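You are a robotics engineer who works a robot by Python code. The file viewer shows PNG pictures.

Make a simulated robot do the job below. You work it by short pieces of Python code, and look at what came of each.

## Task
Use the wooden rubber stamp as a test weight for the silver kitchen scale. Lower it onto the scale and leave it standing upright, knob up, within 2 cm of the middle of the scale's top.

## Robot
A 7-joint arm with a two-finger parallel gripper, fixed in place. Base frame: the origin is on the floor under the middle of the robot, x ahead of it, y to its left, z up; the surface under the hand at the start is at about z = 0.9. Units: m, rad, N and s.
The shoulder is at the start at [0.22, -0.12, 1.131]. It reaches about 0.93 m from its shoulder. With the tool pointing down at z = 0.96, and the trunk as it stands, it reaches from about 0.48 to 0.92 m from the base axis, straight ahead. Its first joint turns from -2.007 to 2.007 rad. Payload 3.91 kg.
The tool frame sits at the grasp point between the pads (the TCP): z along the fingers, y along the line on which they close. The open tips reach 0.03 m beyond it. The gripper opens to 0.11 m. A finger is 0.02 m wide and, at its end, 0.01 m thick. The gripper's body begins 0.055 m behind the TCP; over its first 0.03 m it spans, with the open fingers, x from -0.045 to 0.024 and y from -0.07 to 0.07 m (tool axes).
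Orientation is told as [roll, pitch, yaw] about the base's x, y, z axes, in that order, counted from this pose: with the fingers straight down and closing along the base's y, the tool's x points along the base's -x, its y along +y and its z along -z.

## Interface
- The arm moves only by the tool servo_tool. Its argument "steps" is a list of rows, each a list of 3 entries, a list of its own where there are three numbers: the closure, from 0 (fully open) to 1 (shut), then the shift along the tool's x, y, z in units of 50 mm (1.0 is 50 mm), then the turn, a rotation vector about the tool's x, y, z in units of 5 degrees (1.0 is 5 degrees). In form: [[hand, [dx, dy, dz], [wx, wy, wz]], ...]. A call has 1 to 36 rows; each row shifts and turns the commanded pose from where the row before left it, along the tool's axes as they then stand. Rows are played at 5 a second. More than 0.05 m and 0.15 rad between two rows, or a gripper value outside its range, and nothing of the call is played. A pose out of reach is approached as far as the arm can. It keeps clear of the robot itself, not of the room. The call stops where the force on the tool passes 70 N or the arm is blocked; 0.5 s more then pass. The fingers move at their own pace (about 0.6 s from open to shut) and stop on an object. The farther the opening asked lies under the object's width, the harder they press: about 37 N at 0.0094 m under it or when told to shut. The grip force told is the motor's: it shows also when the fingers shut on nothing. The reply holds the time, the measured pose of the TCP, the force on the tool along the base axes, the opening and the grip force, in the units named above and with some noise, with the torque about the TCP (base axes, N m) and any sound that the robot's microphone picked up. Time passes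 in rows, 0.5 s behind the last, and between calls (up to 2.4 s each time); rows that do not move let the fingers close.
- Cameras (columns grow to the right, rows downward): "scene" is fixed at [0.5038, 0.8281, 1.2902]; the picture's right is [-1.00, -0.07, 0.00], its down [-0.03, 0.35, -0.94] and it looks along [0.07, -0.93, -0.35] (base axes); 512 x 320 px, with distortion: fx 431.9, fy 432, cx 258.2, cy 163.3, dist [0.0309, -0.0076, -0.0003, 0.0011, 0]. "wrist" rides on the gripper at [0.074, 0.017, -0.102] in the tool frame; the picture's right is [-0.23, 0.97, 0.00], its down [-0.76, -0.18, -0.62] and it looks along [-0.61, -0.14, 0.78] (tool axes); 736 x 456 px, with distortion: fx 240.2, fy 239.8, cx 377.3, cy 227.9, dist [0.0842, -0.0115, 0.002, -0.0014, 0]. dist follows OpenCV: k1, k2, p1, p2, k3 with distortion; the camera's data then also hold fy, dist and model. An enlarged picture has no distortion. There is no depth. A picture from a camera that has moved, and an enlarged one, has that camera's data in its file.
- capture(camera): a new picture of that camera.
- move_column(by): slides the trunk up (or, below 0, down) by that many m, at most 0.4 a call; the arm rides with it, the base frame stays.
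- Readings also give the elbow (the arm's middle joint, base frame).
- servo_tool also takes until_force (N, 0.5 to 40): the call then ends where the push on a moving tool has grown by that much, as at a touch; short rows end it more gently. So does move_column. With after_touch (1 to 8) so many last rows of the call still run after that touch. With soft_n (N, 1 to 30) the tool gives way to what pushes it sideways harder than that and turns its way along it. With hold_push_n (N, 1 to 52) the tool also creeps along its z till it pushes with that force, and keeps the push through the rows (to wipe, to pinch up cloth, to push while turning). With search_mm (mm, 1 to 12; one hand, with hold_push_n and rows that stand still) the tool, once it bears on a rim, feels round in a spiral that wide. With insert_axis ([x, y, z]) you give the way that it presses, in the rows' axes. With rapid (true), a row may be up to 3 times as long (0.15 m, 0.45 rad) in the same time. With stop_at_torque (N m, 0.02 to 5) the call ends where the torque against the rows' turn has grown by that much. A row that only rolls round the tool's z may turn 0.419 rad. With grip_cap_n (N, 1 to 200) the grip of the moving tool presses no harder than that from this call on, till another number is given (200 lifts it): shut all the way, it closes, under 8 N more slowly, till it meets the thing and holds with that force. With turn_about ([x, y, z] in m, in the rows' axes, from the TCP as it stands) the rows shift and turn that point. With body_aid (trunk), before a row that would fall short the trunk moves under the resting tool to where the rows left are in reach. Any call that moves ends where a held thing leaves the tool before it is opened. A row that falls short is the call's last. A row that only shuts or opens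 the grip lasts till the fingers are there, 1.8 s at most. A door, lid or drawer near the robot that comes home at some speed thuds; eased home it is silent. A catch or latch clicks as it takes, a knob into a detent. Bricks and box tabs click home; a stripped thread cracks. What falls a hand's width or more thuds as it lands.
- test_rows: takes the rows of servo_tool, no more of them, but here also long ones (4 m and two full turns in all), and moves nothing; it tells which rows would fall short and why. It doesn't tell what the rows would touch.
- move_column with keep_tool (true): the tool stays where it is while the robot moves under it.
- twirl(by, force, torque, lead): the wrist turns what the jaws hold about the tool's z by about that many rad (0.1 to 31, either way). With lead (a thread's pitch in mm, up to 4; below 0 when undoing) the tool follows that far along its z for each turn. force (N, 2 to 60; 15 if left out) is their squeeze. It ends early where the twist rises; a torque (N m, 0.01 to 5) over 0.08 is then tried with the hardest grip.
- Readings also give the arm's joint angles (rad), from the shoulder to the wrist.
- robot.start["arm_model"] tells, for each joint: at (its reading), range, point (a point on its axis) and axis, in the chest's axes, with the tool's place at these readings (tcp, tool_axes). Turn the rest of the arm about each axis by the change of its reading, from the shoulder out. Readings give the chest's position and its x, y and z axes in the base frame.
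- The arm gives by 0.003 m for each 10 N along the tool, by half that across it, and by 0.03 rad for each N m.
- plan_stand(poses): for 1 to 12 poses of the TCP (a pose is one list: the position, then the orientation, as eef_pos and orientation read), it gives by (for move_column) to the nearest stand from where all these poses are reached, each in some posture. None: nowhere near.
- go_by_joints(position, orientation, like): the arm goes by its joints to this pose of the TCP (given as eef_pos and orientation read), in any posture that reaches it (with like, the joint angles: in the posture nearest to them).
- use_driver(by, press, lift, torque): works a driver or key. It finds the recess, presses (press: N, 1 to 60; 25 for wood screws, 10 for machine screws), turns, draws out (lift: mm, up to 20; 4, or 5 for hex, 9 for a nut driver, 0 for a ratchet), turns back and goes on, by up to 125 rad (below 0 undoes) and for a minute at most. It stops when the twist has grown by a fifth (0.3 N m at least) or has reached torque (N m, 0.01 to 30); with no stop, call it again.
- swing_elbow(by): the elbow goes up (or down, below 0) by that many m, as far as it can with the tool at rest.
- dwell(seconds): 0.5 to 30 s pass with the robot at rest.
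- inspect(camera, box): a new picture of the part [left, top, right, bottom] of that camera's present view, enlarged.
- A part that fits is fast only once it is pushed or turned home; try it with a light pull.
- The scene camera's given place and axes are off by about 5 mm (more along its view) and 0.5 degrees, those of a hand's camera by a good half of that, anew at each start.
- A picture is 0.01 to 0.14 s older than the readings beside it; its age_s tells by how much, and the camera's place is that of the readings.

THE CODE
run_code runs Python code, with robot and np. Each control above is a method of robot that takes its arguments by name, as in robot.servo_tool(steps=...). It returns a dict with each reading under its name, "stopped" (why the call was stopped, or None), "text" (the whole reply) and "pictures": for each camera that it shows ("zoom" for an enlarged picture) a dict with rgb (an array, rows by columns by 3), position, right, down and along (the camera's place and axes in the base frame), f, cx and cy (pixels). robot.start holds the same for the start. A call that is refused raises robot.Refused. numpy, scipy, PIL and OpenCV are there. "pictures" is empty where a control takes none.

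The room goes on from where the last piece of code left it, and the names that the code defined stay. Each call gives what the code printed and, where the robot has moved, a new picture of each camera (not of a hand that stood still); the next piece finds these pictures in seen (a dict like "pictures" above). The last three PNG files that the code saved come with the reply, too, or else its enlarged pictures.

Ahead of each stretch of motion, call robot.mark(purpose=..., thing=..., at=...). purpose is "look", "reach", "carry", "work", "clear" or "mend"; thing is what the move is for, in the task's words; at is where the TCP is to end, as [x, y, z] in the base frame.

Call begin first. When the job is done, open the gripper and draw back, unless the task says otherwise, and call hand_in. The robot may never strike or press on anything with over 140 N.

Request:
begin()

```text
The code runs in /workdir/runs/start0.
t: 0.0
eef_pos: [0.6635, -0.0712, 1.1138]
orientation: [0.001, 0.002, 0.0]
ft_force: [-0.7, 0.5, 0.4]
torque: [0.01, -0.03, -0.01]
finger_gap: 0.1098
grasp_force: 0.0
joint angles: [-0.328, 0.304, -0.26, 1.892, 0.094, 0.958, 0.026]
elbow: [0.362, -0.0811, 1.4841]
trunk travel left (down, up): [-0.706, 0.284]
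chest position: [0.2198, 0.0, 1.1313]
chest axes: [[1.0, -0.0002, -0.0009], [0.0002, 1.0, 0.0004], [0.0009, -0.0004, 1.0]]
at 0 s; pictures: scene, wrist
```

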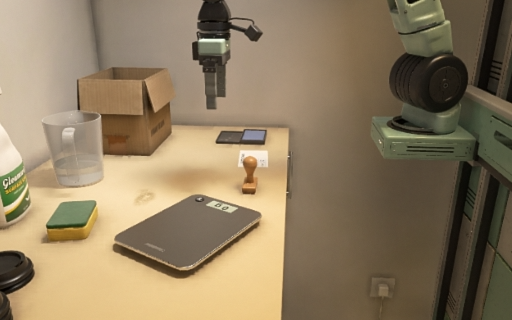

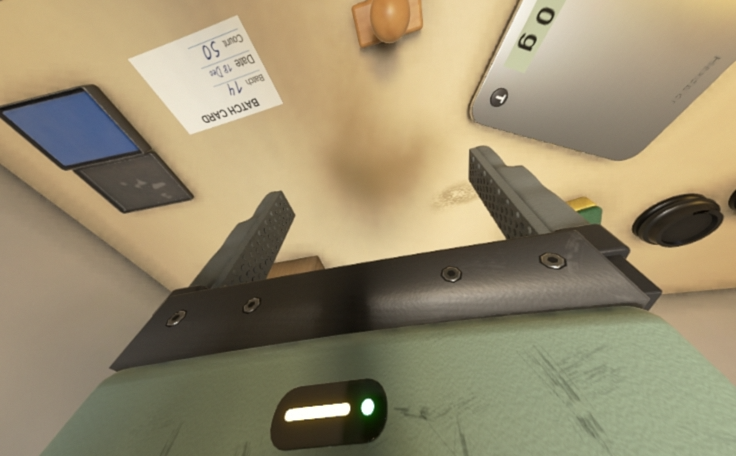

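```python
from PIL import Image
print(robot.start.keys())
for k,p in robot.start['pictures'].items():
    print(k,{a:b for a,b in p.items() if a!='rgb'})
z1=robot.inspect(camera='scene',box=[215,140,295,205]);p=z1['pictures']['zoom'];print({a:b for a,b in p.items() if a!='rgb'},p['rgb'].shape)
Image.fromarray(p['rgb']).save('a.png')
z2=robot.inspect(camera='scene',box=[105,180,275,285]);p=z2['pictures']['zoom'];print({a:b for a,b in p.items() if a!='rgb'},p['rgb'].shape)
Image.fromarray(p['rgb']).save('b.png')
z3=robot.inspect(camera='wrist',box=[330,0,450,80]);p=z3['pictures']['zoom'];print({a:b for a,b in p.items() if a!='rgb'},p['rgb'].shape)
Image.fromarray(p['rgb']).save('c.png')
```

```text
dict_keys(['stopped', 'text', 't', 'eef_pos', 'orientation', 'ft_force', 'torque', 'finger_gap', 'grasp_force', 'joint angles', 'elbow', 'trunk travel left (down, up)', 'chest position', 'chest axes', 'pictures', 'arm_model'])
scene {'position': array([0.5038, 0.8281, 1.2902]), 'right': array([-0.9972, -0.0743,  0.    ]), 'down': array([-0.0259,  0.3472, -0.9374]), 'along': array([ 0.0697, -0.9348, -0.3482]), 'f': 431.9, 'cx': 258.2, 'cy': 163.3, 'fy': 432.0, 'dist': array([ 0.0309, -0.0076, -0.0003,  0.0011,  0.    ]), 'model': 'radial', 'age_s': 0.073}
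wrist {'position': array([ 0.5898, -0.0551,  1.2182]), 'right': array([2.273e-01, 9.738e-01, 6.000e-04]), 'down': array([ 0.7617, -0.1781,  0.6229]), 'along': array([ 0.6067, -0.1411, -0.7823]), 'f': 240.2, 'cx': 377.3, 'cy': 227.9, 'fy': 239.8, 'dist': array([ 0.0842, -0.0115,  0.002 , -0.0014,  0.    ]), 'model': 'radial', 'age_s': 0.046}
{'position': array([0.5038, 0.8281, 1.2902]), 'right': array([-0.9972, -0.0743,  0.    ]), 'down': array([-0.0259,  0.3472, -0.9374]), 'along': array([ 0.0697, -0.9348, -0.3482]), 'f': 2126.7, 'cx': 271.8, 'cy': 114.6, 'age_s': 0.073} (320, 512, 3)
{'position': array([0.5038, 0.8281, 1.2902]), 'right': array([-0.9972, -0.0743,  0.    ]), 'down': array([-0.0259,  0.3472, -0.9374]), 'along': array([ 0.0697, -0.9348, -0.3482]), 'f': 1304.3, 'cx': 461.3, 'cy': -48.6, 'age_s': 0.073} (320, 512, 3)
{'position': array([ 0.5898, -0.0551,  1.2182]), 'right': array([2.273e-01, 9.738e-01, 6.000e-04]), 'down': array([ 0.7617, -0.1781,  0.6229]), 'along': array([ 0.6067, -0.1411, -0.7823]), 'f': 1504.2, 'cx': 290.3, 'cy': 1354.5, 'age_s': 0.046} (454, 736, 3)
at 0 s; pictures: a.png, b.png, c.png
```

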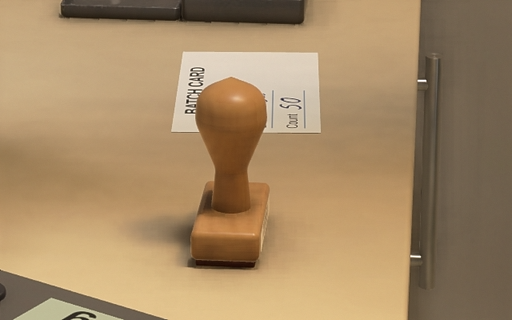

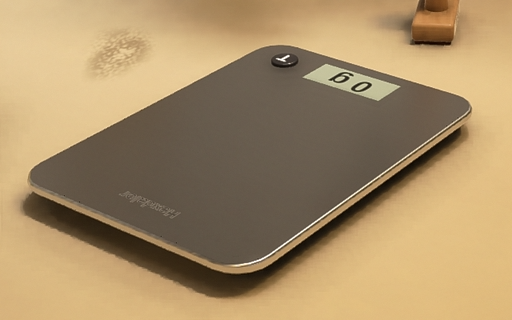

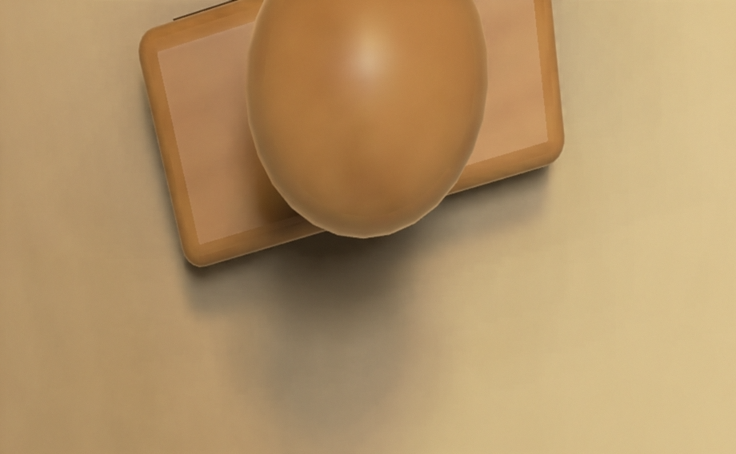

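```python
import cv2
def ray(p,u,v):
    if 'dist' in p:
        K=np.array([[p['f'],0,p['cx']],[0,p['fy'],p['cy']],[0,0,1]])
        x,y=cv2.undistortPoints(np.array([[[u,v]]],float),K,np.array(p['dist']))[0,0]
    else:
        x=(u-p['cx'])/p['f'];y=(v-p['cy'])/p['f']
    d=np.array(p['along'])+x*np.array(p['right'])+y*np.array(p['down'])
    return np.array(p['position']),d/np.linalg.norm(d)
def onz(p,u,v,z):
    o,d=ray(p,u,v);return o+d*(z-o[2])/d[2]
def tri(*rs):
    A=np.zeros((3,3));b=np.zeros(3)
    for o,d in rs:
        M=np.eye(3)-np.outer(d,d);A+=M;b+=M@o
    x=np.linalg.solve(A,b)
    return x,[float(np.linalg.norm(np.cross(x-o,d))) for o,d in rs]
def proj(p,X):
    d=np.array(X)-p['position'];x=d@p['right']/(d@p['along']);y=d@p['down']/(d@p['along'])
    if 'dist' in p:
        k1,k2,p1,p2,k3=p['dist'];r=x*x+y*y;s=1+k1*r+k2*r*r
        x,y=x*s+2*p1*x*y+p2*(r+2*x*x),y*s+p1*(r+2*y*y)+2*p2*x*y
    return np.array([p['cx']+p['f']*x,p['cy']+p.get('fy',p['f'])*y])
np.set_printoptions(precision=4,suppress=True)
Z1,Z2,Z3=[z['pictures']['zoom'] for z in (z1,z2,z3)]
Z4=robot.inspect(camera='wrist',box=[456,0,736,175])['pictures']['zoom']
Z5=robot.inspect(camera='wrist',box=[110,5,310,140])['pictures']['zoom']
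Z6=robot.inspect(camera='scene',box=[180,185,270,235])['pictures']['zoom']
for n,p in zip('abc',(Z4,Z5,Z6)): Image.fromarray(p['rgb']).save(n+'.png')
print(tri(ray(Z1,231,112),ray(Z3,367,80)))
```

```text
(array([ 0.5857, -0.0436,  0.9663]), [0.0010797486773608314, 0.0010797486773606174])
at 0 s; pictures: a.png, b.png, c.png
```

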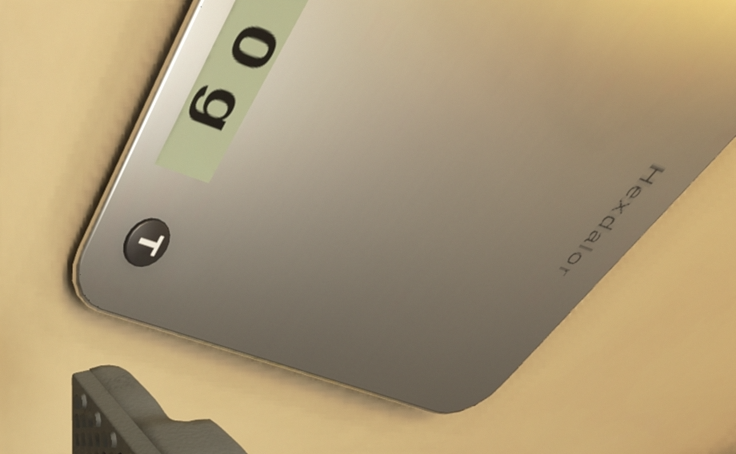

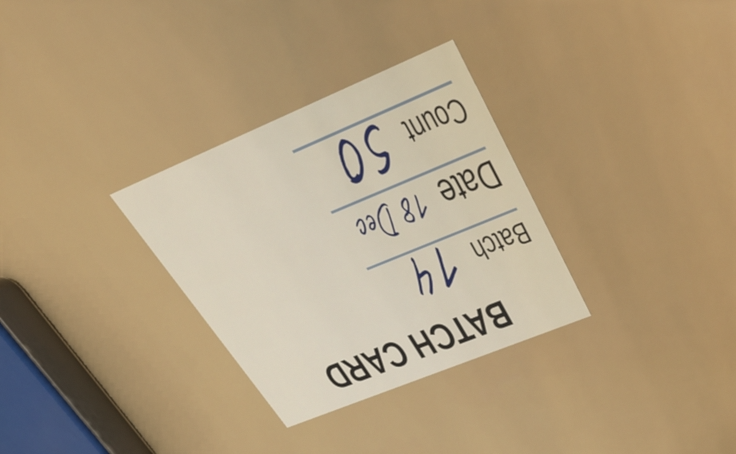

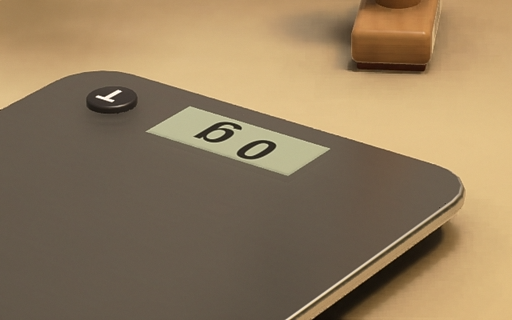

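```python
print('card')
for a,b in [((171.5,132),(591,315)),((321,133),(453,40)),((318,53),(110,195)),((182.5,52),(287,427))]:
    print(tri(ray(Z1,*a),ray(Z5,*b)))
print('display')
for a,b in [((190,106.5),(155,163)),((146,131.5),(208,183)),((111,96),(147,243)),((256,150.5),(254,47))]:
    print(tri(ray(Z6,*a),ray(Z4,*b)))
print(tri(ray(Z2,150,204),ray(Z4,610,222)))
for zz in (0.915,0.92,0.925):
    print(zz)
    E=[[(50,161),(240,57)],[(310,53),(440,89)],[(455,122),(280,249)],[(190,253),(50,192)]]
    L=[[onz(Z2,*q,zz)[:2] for q in e] for e in E]
    def inter(a,b):
        t=np.linalg.solve(np.array([a[1]-a[0],b[0]-b[1]]).T,b[0]-a[0]);return a[0]+t[0]*(a[1]-a[0])
    C=np.array([inter(L[i],L[(i+1)%4]) for i in range(4)]);print(C,C.mean(0),[np.linalg.norm(C[i]-C[i-1]) for i in range(4)])
    E=[[(201,0),(88,240)],[(110,313),(420,406)],[(500,387),(730,143)]]
    L=[[onz(Z4,*q,zz)[:2] for q in e] for e in E]
    print('w',inter(L[0],L[1]),inter(L[1],L[2]),[np.degrees(np.arctan2(*(l[1]-l[0])[::-1])) for l in L])
print('stamp')
for q in [(137,33),(191,271),(567,160)]: print(onz(Z3,*q,0.918))
for q in [(195,266),(255,267)]: print(onz(Z1,*q,0.9))
def ony(p,u,v,y):
    o,d=ray(p,u,v);return o+d*(y-o[1])/d[1]
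for q in [(231,77),(196,112),(267,112),(216,172),(247,172),(212,207),(250,207)]: print(q,ony(Z1,*q,-0.0436))
```

```text
card
(array([ 0.6291, -0.175 ,  0.9057]), [0.0006304957096330917, 0.0006304957096330651])
(array([ 0.5539, -0.1808,  0.9051]), [9.661107186727255e-05, 9.661107186709747e-05])
(array([ 0.5626, -0.3057,  0.9055]), [0.0003138427725322706, 0.000313842772532279])
(array([ 0.6378, -0.2995,  0.9064]), [0.00045479315521079457, 0.00045479315521091063])
display
(array([0.6483, 0.0606, 0.9228]), [0.0016635552136485157, 0.001663555213648362])
(array([0.6599, 0.0812, 0.9227]), [0.0016831557395583397, 0.001683155739558495])
(array([0.6761, 0.0588, 0.9249]), [0.001995684511432781, 0.0019956845114330376])
(array([0.6205, 0.0917, 0.9224]), [0.0016765519280278727, 0.0016765519280282264])
(array([0.7112, 0.2402, 0.9229]), [0.0021976049442693595, 0.0021976049442694163])
0.915
[[0.6995 0.0105]
 [0.5446 0.0904]
 [0.6524 0.2887]
 [0.8001 0.2049]] [0.6742 0.1486] [np.float64(0.21887563672496166), np.float64(0.1743193402358904), np.float64(0.22576492089156353), np.float64(0.1698422509253013)]
w [0.691  0.0269] [0.7953 0.2222] [np.float64(-28.498019490374883), np.float64(61.905881617660235), np.float64(151.4728905262564)]
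0.92
[[0.6969 0.0214]
 [0.544  0.1002]
 [0.6504 0.2959]
 [0.7962 0.2132]] [0.6719 0.1577] [np.float64(0.2159588505212709), np.float64(0.17199632130950593), np.float64(0.22275632653000219), np.float64(0.16757889470294912)]
w [0.6893 0.0255] [0.7919 0.2177] [np.float64(-28.498019490374922), np.float64(61.90588161766025), np.float64(151.4728905262564)]
0.925
[[0.6943 0.0323]
 [0.5435 0.11  ]
 [0.6484 0.3031]
 [0.7922 0.2215]] [0.6696 0.1667] [np.float64(0.21304206431758008), np.float64(0.1696733023831214), np.float64(0.21974773216844082), np.float64(0.16531553848059705)]
w [0.6876 0.0242] [0.7885 0.2131] [np.float64(-28.498019490374897), np.float64(61.90588161766025), np.float64(151.47289052625644)]
stamp
[ 0.5705 -0.074   0.918 ]
[ 0.6003 -0.0739  0.918 ]
[ 0.6001 -0.0129  0.918 ]
[ 0.6015 -0.0252  0.9   ]
[ 0.5749 -0.0261  0.9   ]
(231, 77) [ 0.5866 -0.0436  0.9825]
(196, 112) [ 0.6022 -0.0436  0.9658]
(267, 112) [ 0.5709 -0.0436  0.9667]
(216, 172) [ 0.5936 -0.0436  0.9376]
(247, 172) [ 0.5798 -0.0436  0.9381]
(212, 207) [ 0.5956 -0.0436  0.9207]
(250, 207) [ 0.5785 -0.0436  0.9213]
at 0 s; pictures: none, as the robot has not moved
```

```python
from scipy.spatial.transform import Rotation as Rot
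R0=np.diag([-1.,1,-1])
def Rt(r): return Rot.from_euler('xyz',r['orientation']).as_matrix()@R0
def rows(r,pts,g):
    R=Rt(r);prev=np.array(r['eef_pos']);out=[]
    g=np.broadcast_to(g,len(pts))
    for p,h in zip(pts,g):
        out.append([float(h),(R.T@(p-prev)/0.05).tolist(),[0,0,0]]);prev=p
    return out
def bez(P,n):
    out=[]
    for i in range(1,n+1):
        t=i/n;t=t*t*(3-2*t);Q=np.array(P,float)
        while len(Q)>1: Q=Q[:-1]*(1-t)+Q[1:]*t
        out.append(Q[0])
    return out
r=robot.start
s=np.array(r['eef_pos']);e=np.array([0.5855,-0.0435,1.03])
robot.mark(purpose='reach',thing='wooden rubber stamp',at=[0.5855,-0.0435,0.966])
r=robot.servo_tool(steps=rows(r,bez([s,[e[0],e[1],1.09],e],8),np.linspace(0.05,0.36,8)))
print(r['text'])
```

```text
t: 2.8
eef_pos: [0.5832, -0.0414, 1.0331]
orientation: [0.003, 0.004, -0.002]
ft_force: [0.3, 0.0, 0.4]
torque: [0.01, 0.02, -0.01]
finger_gap: 0.0697
grasp_force: 0.1
joint angles: [-0.4, 0.281, -0.213, 2.229, 0.101, 0.642, 0.117]
elbow: [0.3519, -0.0702, 1.4887]
joints allow a turn about the tool's z of: [3.84, -4.363]
trunk travel left (down, up): [-0.706, 0.284]
chest position: [0.2197, 0.0001, 1.1313]
chest axes: [[1.0, 0.0, -0.0008], [0.0, 1.0, 0.0004], [0.0008, -0.0004, 1.0]]
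at 3 s; pictures: scene, wrist
```

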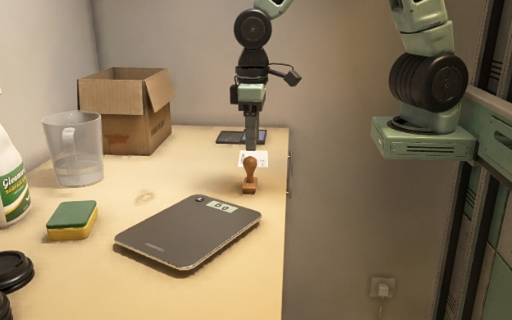

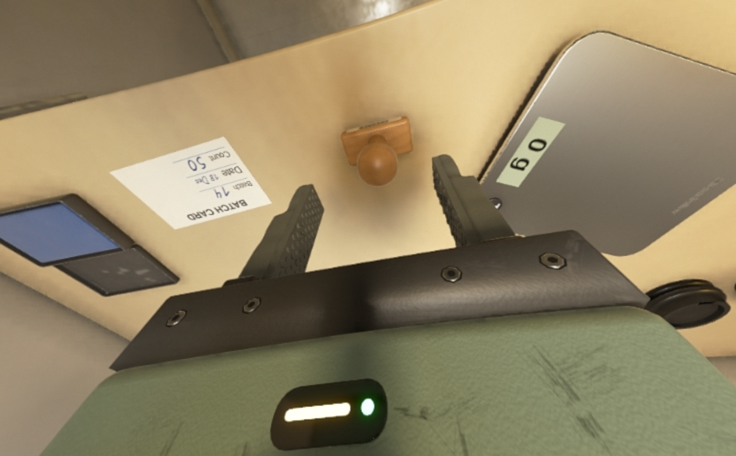

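```python
i7=robot.inspect(camera='wrist',box=[290,100,470,210]);Z7=i7['pictures']['zoom'];print(i7['text'])
Z8=robot.inspect(camera='wrist',box=[400,20,736,270])['pictures']['zoom']
Z9=robot.inspect(camera='scene',box=[190,115,310,200])['pictures']['zoom']
for n,p in zip('abc',(Z7,Z8,Z9)): Image.fromarray(p['rgb']).save(n+'.png');print(p['position'])
print(seen['wrist']['position'])
print(proj(Z7,[0.5857,-0.0436,0.9663]))
```

```text
4.14 times; it has an f, cx and cy of its own
[ 0.5114 -0.0257  1.1361]
[ 0.5114 -0.0257  1.1361]
[0.5038 0.8281 1.2902]
[ 0.5114 -0.0257  1.1361]
[354.1949 272.2208]
at 3 s; pictures: a.png, b.png, c.png
```

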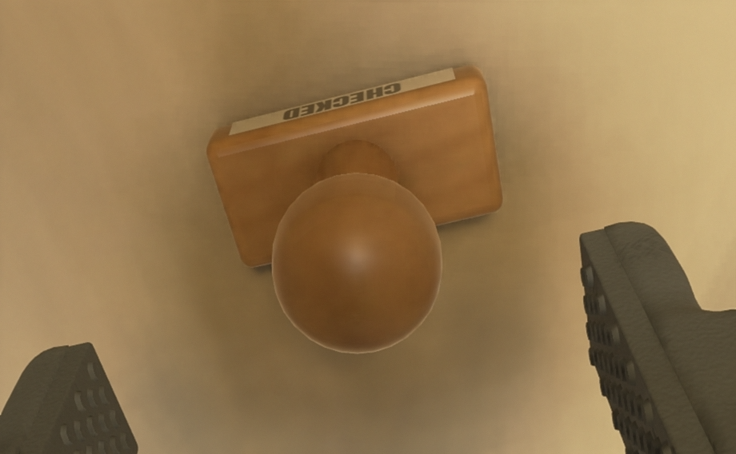

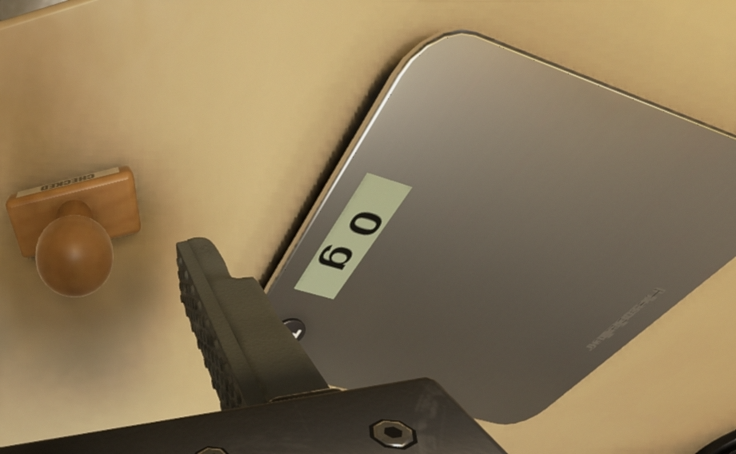

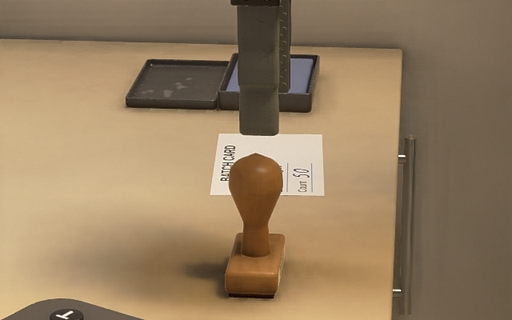

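```python
print(tri(ray(Z1,231,112),ray(Z7,357,263)), tri(ray(Z3,367,80),ray(Z7,357,263)))
for a,b,c in [((190,106.5),(155,163),(294,289)),((146,131.5),(208,183),(333,299)),((256,150.5),(254,47),(365,223))]:
    print(tri(ray(Z4,*b),ray(Z8,*c)),tri(ray(Z6,*a),ray(Z8,*c)))
for zz in (0.919,0.9225):
    L=[[onz(Z8,*q,zz)[:2] for q in e] for e in [[(275,278),(395,78)],[(490,39),(730,133)],[(730,262),(555,405)]]]+[[onz(Z4,*q,zz)[:2] for q in [(110,313),(420,406)]]]
    C=np.array([inter(L[i],L[(i+1)%4]) for i in range(4)]);print(C,C.mean(0),[np.linalg.norm(C[i]-C[i-1]) for i in range(4)])
print('finger tip',ony(Z9,258.5,135,-0.042+0.045))
Rw=np.array([Z7['right'],Z7['down'],Z7['along']]).T
print('tcp now',Z7['position']-Rt(r)@np.array([0.074,0.017,-0.102]), 'start',robot.start['pictures']['wrist']['position']-Rt(robot.start)@np.array([0.074,0.017,-0.102]),robot.start['eef_pos'])
print(r['pictures'].keys() and r['pictures']['wrist']['position'])
```

```text
(array([ 0.5856, -0.0428,  0.966 ]), [0.001227875128042254, 0.0012278751280418948]) (array([ 0.5847, -0.0432,  0.9647]), [0.00038843716616556855, 0.00038843716616561116])
(array([0.6466, 0.0603, 0.9229]), [3.896252913246834e-05, 3.896252913244334e-05]) (array([0.6487, 0.0607, 0.9224]), [0.001470879759691425, 0.0014708797596917013])
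(array([0.6584, 0.0814, 0.9216]), [6.542878784170565e-05, 6.542878784171625e-05]) (array([0.66  , 0.0815, 0.9222]), [0.001719538428763384, 0.001719538428763449])
(array([0.619 , 0.0919, 0.9212]), [0.00011201087304684306, 0.00011201087304673512]) (array([0.6206, 0.0918, 0.9218]), [0.0017498214122381138, 0.0017498214122383532])
[[0.5425 0.1051]
 [0.6456 0.2974]
 [0.7939 0.2212]
 [0.6893 0.0251]] [0.6678 0.1622] [np.float64(0.167145805079756), np.float64(0.21826244398506675), np.float64(0.16680029564986693), np.float64(0.2222555627037486)]
[[0.542  0.103 ]
 [0.6434 0.2922]
 [0.7908 0.2165]
 [0.6878 0.0235]] [0.666  0.1588] [np.float64(0.16601052962251028), np.float64(0.21474370352469035), np.float64(0.16567071703735373), np.float64(0.2187097546777176)]
finger tip [0.5806 0.003  1.0092]
tcp now [ 0.585  -0.0425  1.0338] start [ 0.6636 -0.072   1.116 ] [0.6635, -0.0712, 1.1138]
dict_keys([])
at 3 s; pictures: none, as the robot has not moved
```

```python
r['eef_pos']=[0.5846,-0.0424,1.0325]
s=np.array(r['eef_pos']);e=np.array([0.585,-0.043,0.967])
robot.mark(purpose='reach',thing='wooden rubber stamp',at=e.tolist())
st=rows(r,bez([s,e],6),0.36)+[[1,[0,0,0],[0,0,0]]]
r=robot.servo_tool(steps=st,grip_cap_n=25)
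print(r['text'])
Za=robot.inspect(camera='scene',box=[190,115,310,200])['pictures']['zoom']
```

```text
t: 6.3
eef_pos: [0.5858, -0.0438, 0.9653]
orientation: [-0.005, 0.003, -0.002]
ft_force: [0.5, -0.4, -0.8]
torque: [-0.01, 0.01, 0.02]
finger_gap: 0.0302
grasp_force: 21.3
joint angles: [-0.36, 0.438, -0.169, 2.269, 0.157, 0.447, 0.063]
elbow: [0.4057, -0.0578, 1.4616]
joints allow a turn about the tool's z of: [3.84, -4.363]
trunk travel left (down, up): [-0.706, 0.284]
chest position: [0.2198, 0.0001, 1.1313]
chest axes: [[1.0, 0.0, -0.0009], [0.0, 1.0, 0.0003], [0.0009, -0.0003, 1.0]]
at 6 s; pictures: scene, wrist, 014_zoom.png
```

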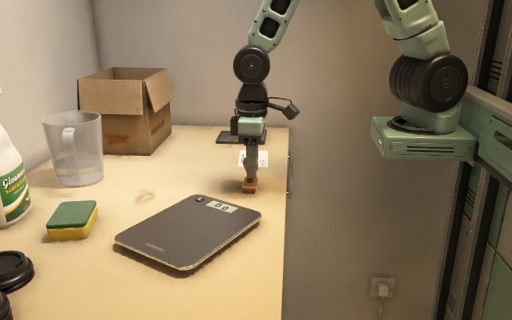

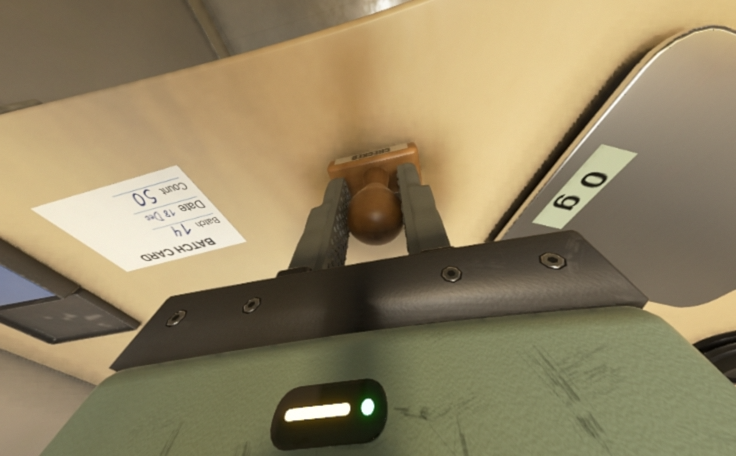

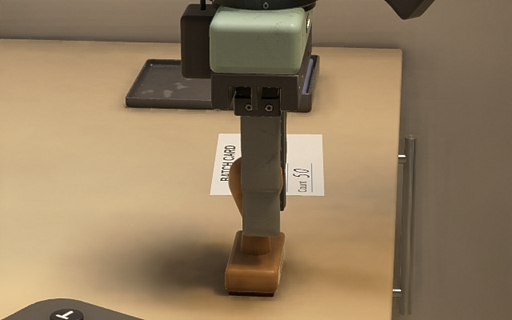

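```python
s=np.array(r['eef_pos']);e=np.array([0.667,0.160,0.999])
robot.mark(purpose='carry',thing='wooden rubber stamp',at=[0.667,0.160,0.983])
P=bez([s,[s[0],s[1],1.07],[e[0],e[1],1.07],e],15);print(np.array(P))
r=robot.servo_tool(steps=rows(r,P,1))
print(r['text'])
Za=robot.inspect(camera='scene',box=[105,160,285,280])['pictures']['zoom']
```

```text
[[ 0.5858 -0.0437  0.9693]
 [ 0.5864 -0.0424  0.9798]
 [ 0.5883 -0.0376  0.9946]
 [ 0.5924 -0.0272  1.0109]
 [ 0.5993 -0.0098  1.0262]
 [ 0.6089  0.0142  1.0384]
 [ 0.6203  0.0429  1.0461]
 [ 0.6325  0.0733  1.0486]
 [ 0.6439  0.102   1.0461]
 [ 0.6535  0.126   1.0393]
 [ 0.6604  0.1434  1.0296]
 [ 0.6645  0.1538  1.0188]
 [ 0.6664  0.1586  1.0088]
 [ 0.667   0.1599  1.0017]
 [ 0.667   0.16    0.999 ]]
t: 9.8
eef_pos: [0.6657, 0.1602, 0.9985]
orientation: [-0.005, 0.003, -0.002]
ft_force: [-0.1, -0.1, -0.9]
torque: [0.01, 0.01, 0.01]
finger_gap: 0.0302
grasp_force: 22.1
joint angles: [-0.656, 0.644, -0.133, 1.703, 0.106, 0.805, 0.48]
elbow: [0.4275, 0.0359, 1.4108]
joints allow a turn about the tool's z of: [3.316, -4.363]
trunk travel left (down, up): [-0.706, 0.284]
chest position: [0.2199, 0.0004, 1.1313]
chest axes: [[1.0, 0.0, -0.001], [0.0, 1.0, 0.0001], [0.001, -0.0001, 1.0]]
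at 10 s; pictures: scene, wrist, 017_zoom.png
```

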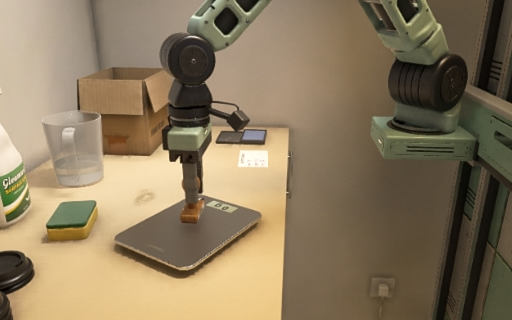

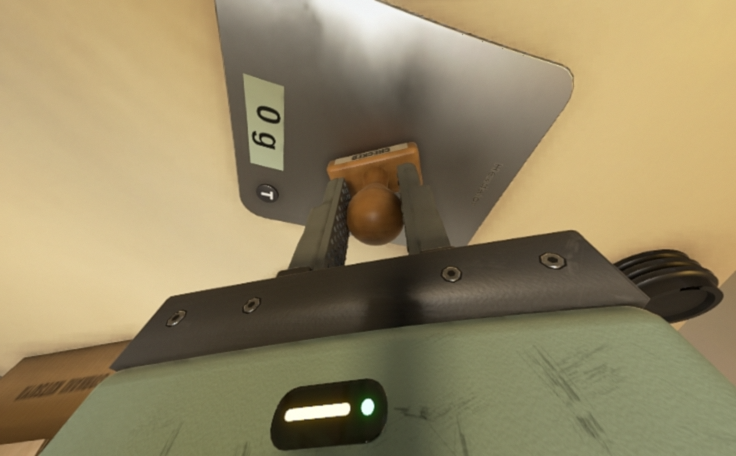

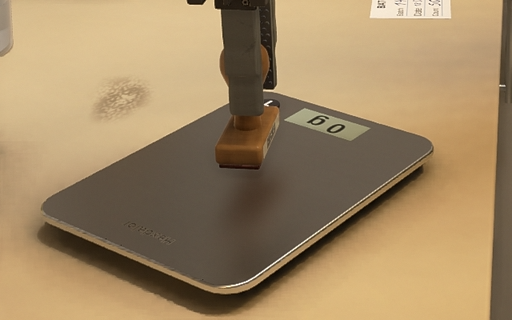

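```python
W=seen['wrist']
L=[[onz(W,*q,0.922)[:2] for q in e] for e in [[(239,190),(217,10)],[(385,3),(555,63)],[(565,103),(470,240)],[(400,245),(262,217)]]]
C=np.array([inter(L[i],L[(i+1)%4]) for i in range(4)]);print(C,C.mean(0))
assert np.linalg.norm(C.mean(0)-np.array(r['eef_pos'][:2]))<0.008
robot.mark(purpose='carry',thing='wooden rubber stamp',at=[0.666,0.160,0.982])
st=[[1,[0,0,d/50],[0,0,0]] for d in [3,3,3,2]+[1.2]*12]
r=robot.servo_tool(steps=st,until_force=2.5)
print(r['text'])
Za=robot.inspect(camera='scene',box=[145,175,255,245])['pictures']['zoom']
```

```text
[[0.5423 0.1083]
 [0.6429 0.2951]
 [0.7889 0.2183]
 [0.687  0.0297]] [0.6653 0.1629]
t: 12.6
eef_pos: [0.664, 0.1608, 0.9834]
orientation: [-0.006, 0.003, -0.002]
ft_force: [0.0, 0.3, -0.3]
torque: [0.01, -0.04, -0.03]
finger_gap: 0.0302
grasp_force: 21.8
joint angles: [-0.656, 0.668, -0.127, 1.714, 0.11, 0.77, 0.478]
elbow: [0.4338, 0.0362, 1.407]
joints allow a turn about the tool's z of: [3.316, -4.363]
trunk travel left (down, up): [-0.706, 0.284]
chest position: [0.2199, 0.0004, 1.1313]
chest axes: [[1.0, 0.0, -0.001], [0.0, 1.0, 0.0001], [0.001, -0.0001, 1.0]]
stopped in row 12: the force on the tool changed by as much as was asked; the commanded pose now lies on the row's line, as far along as the tool got
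at 13 s; pictures: scene, wrist, 020_zoom.png
```

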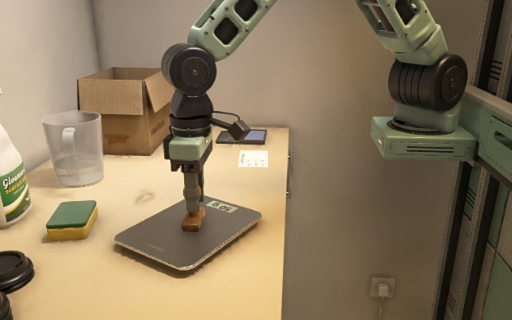

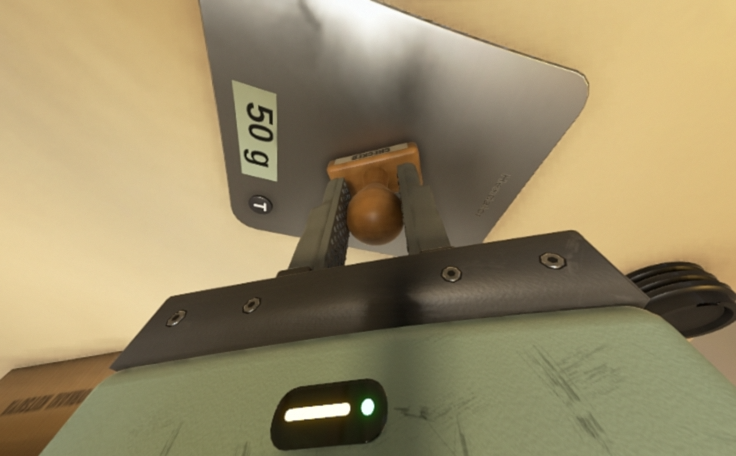

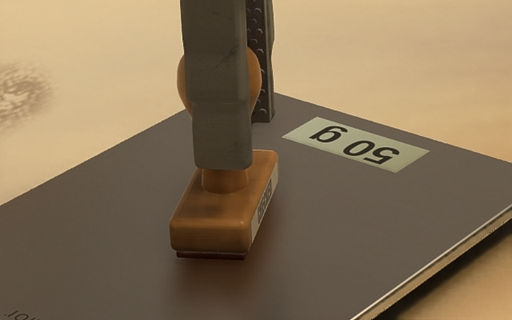

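```python
s=np.array(r['eef_pos']);e=s+[0,0,0.14]
robot.mark(purpose='clear',thing='wooden rubber stamp',at=e.tolist())
st=[[0.4,[0,0,0],[0,0,0]]]+rows(r,bez([s,e],8),[0.3,0.2,0.1,0,0,0,0,0])
r=robot.servo_tool(steps=st)
print(r['text'])
Za=robot.inspect(camera='scene',box=[105,160,285,280])['pictures']['zoom']
Zb=robot.inspect(camera='wrist',box=[250,0,530,175])['pictures']['zoom']
```

```text
t: 15.2
eef_pos: [0.6657, 0.16, 1.1234]
orientation: [-0.003, -0.001, -0.002]
ft_force: [0.3, 0.3, 0.2]
torque: [0.0, -0.01, -0.01]
finger_gap: 0.11
grasp_force: 0.1
joint angles: [-0.668, 0.475, -0.145, 1.585, 0.07, 1.086, 0.508]
elbow: [0.3885, 0.005, 1.4548]
joints allow a turn about the tool's z of: [3.316, -4.363]
trunk travel left (down, up): [-0.706, 0.284]
chest position: [0.2198, 0.0004, 1.1313]
chest axes: [[1.0, 0.0, -0.0009], [0.0, 1.0, 0.0001], [0.0009, -0.0001, 1.0]]
at 15 s; pictures: scene, wrist, 023_zoom.png, 024_zoom.png
```

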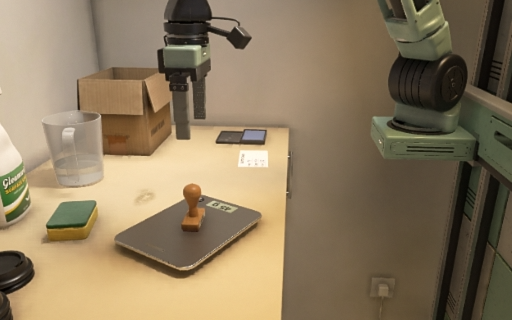

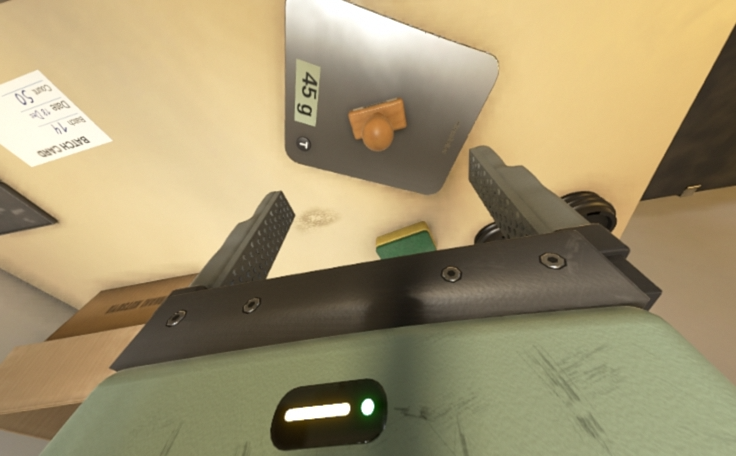

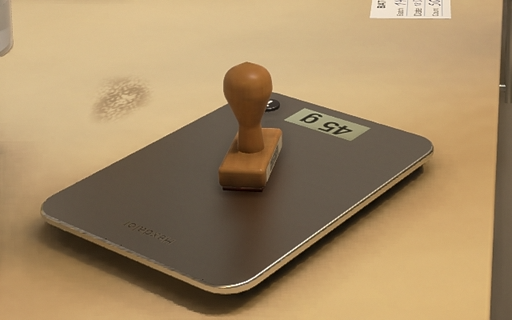

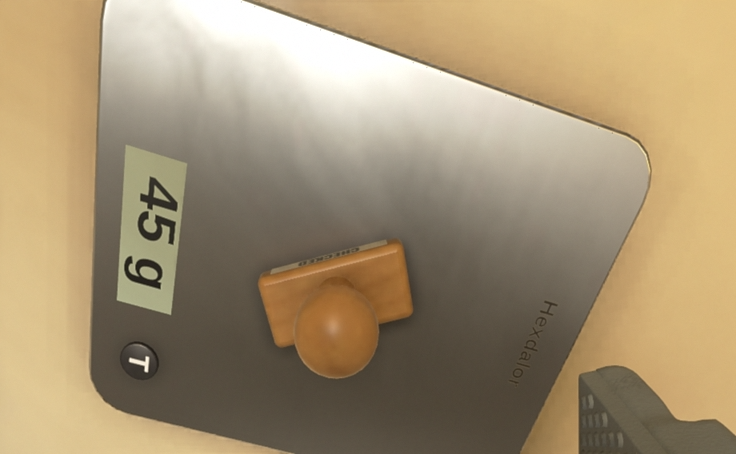

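```python
k=tri(ray(Za,247.5,87),ray(Zb,336,332));print(k)
L=[[onz(Zb,*q,0.922)[:2] for q in e] for e in [[(90,360),(103,20)],[(260,5),(610,128)],[(640,210),(525,445)],[(280,451),(130,413)]]]
C=np.array([inter(L[i],L[(i+1)%4]) for i in range(4)]);print(C,C.mean(0),np.linalg.norm(C.mean(0)-k[0][:2]))
```

```text
(array([0.6659, 0.1595, 0.9838]), [0.0018301822429718428, 0.0018301822429721262])
[[0.543  0.1078]
 [0.6447 0.2974]
 [0.7928 0.2184]
 [0.688  0.0288]] [0.6671 0.1631] 0.003814761712021751
at 15 s; pictures: none, as the robot has not moved
```

Request:
hand_in()

```text
Handed in.
```

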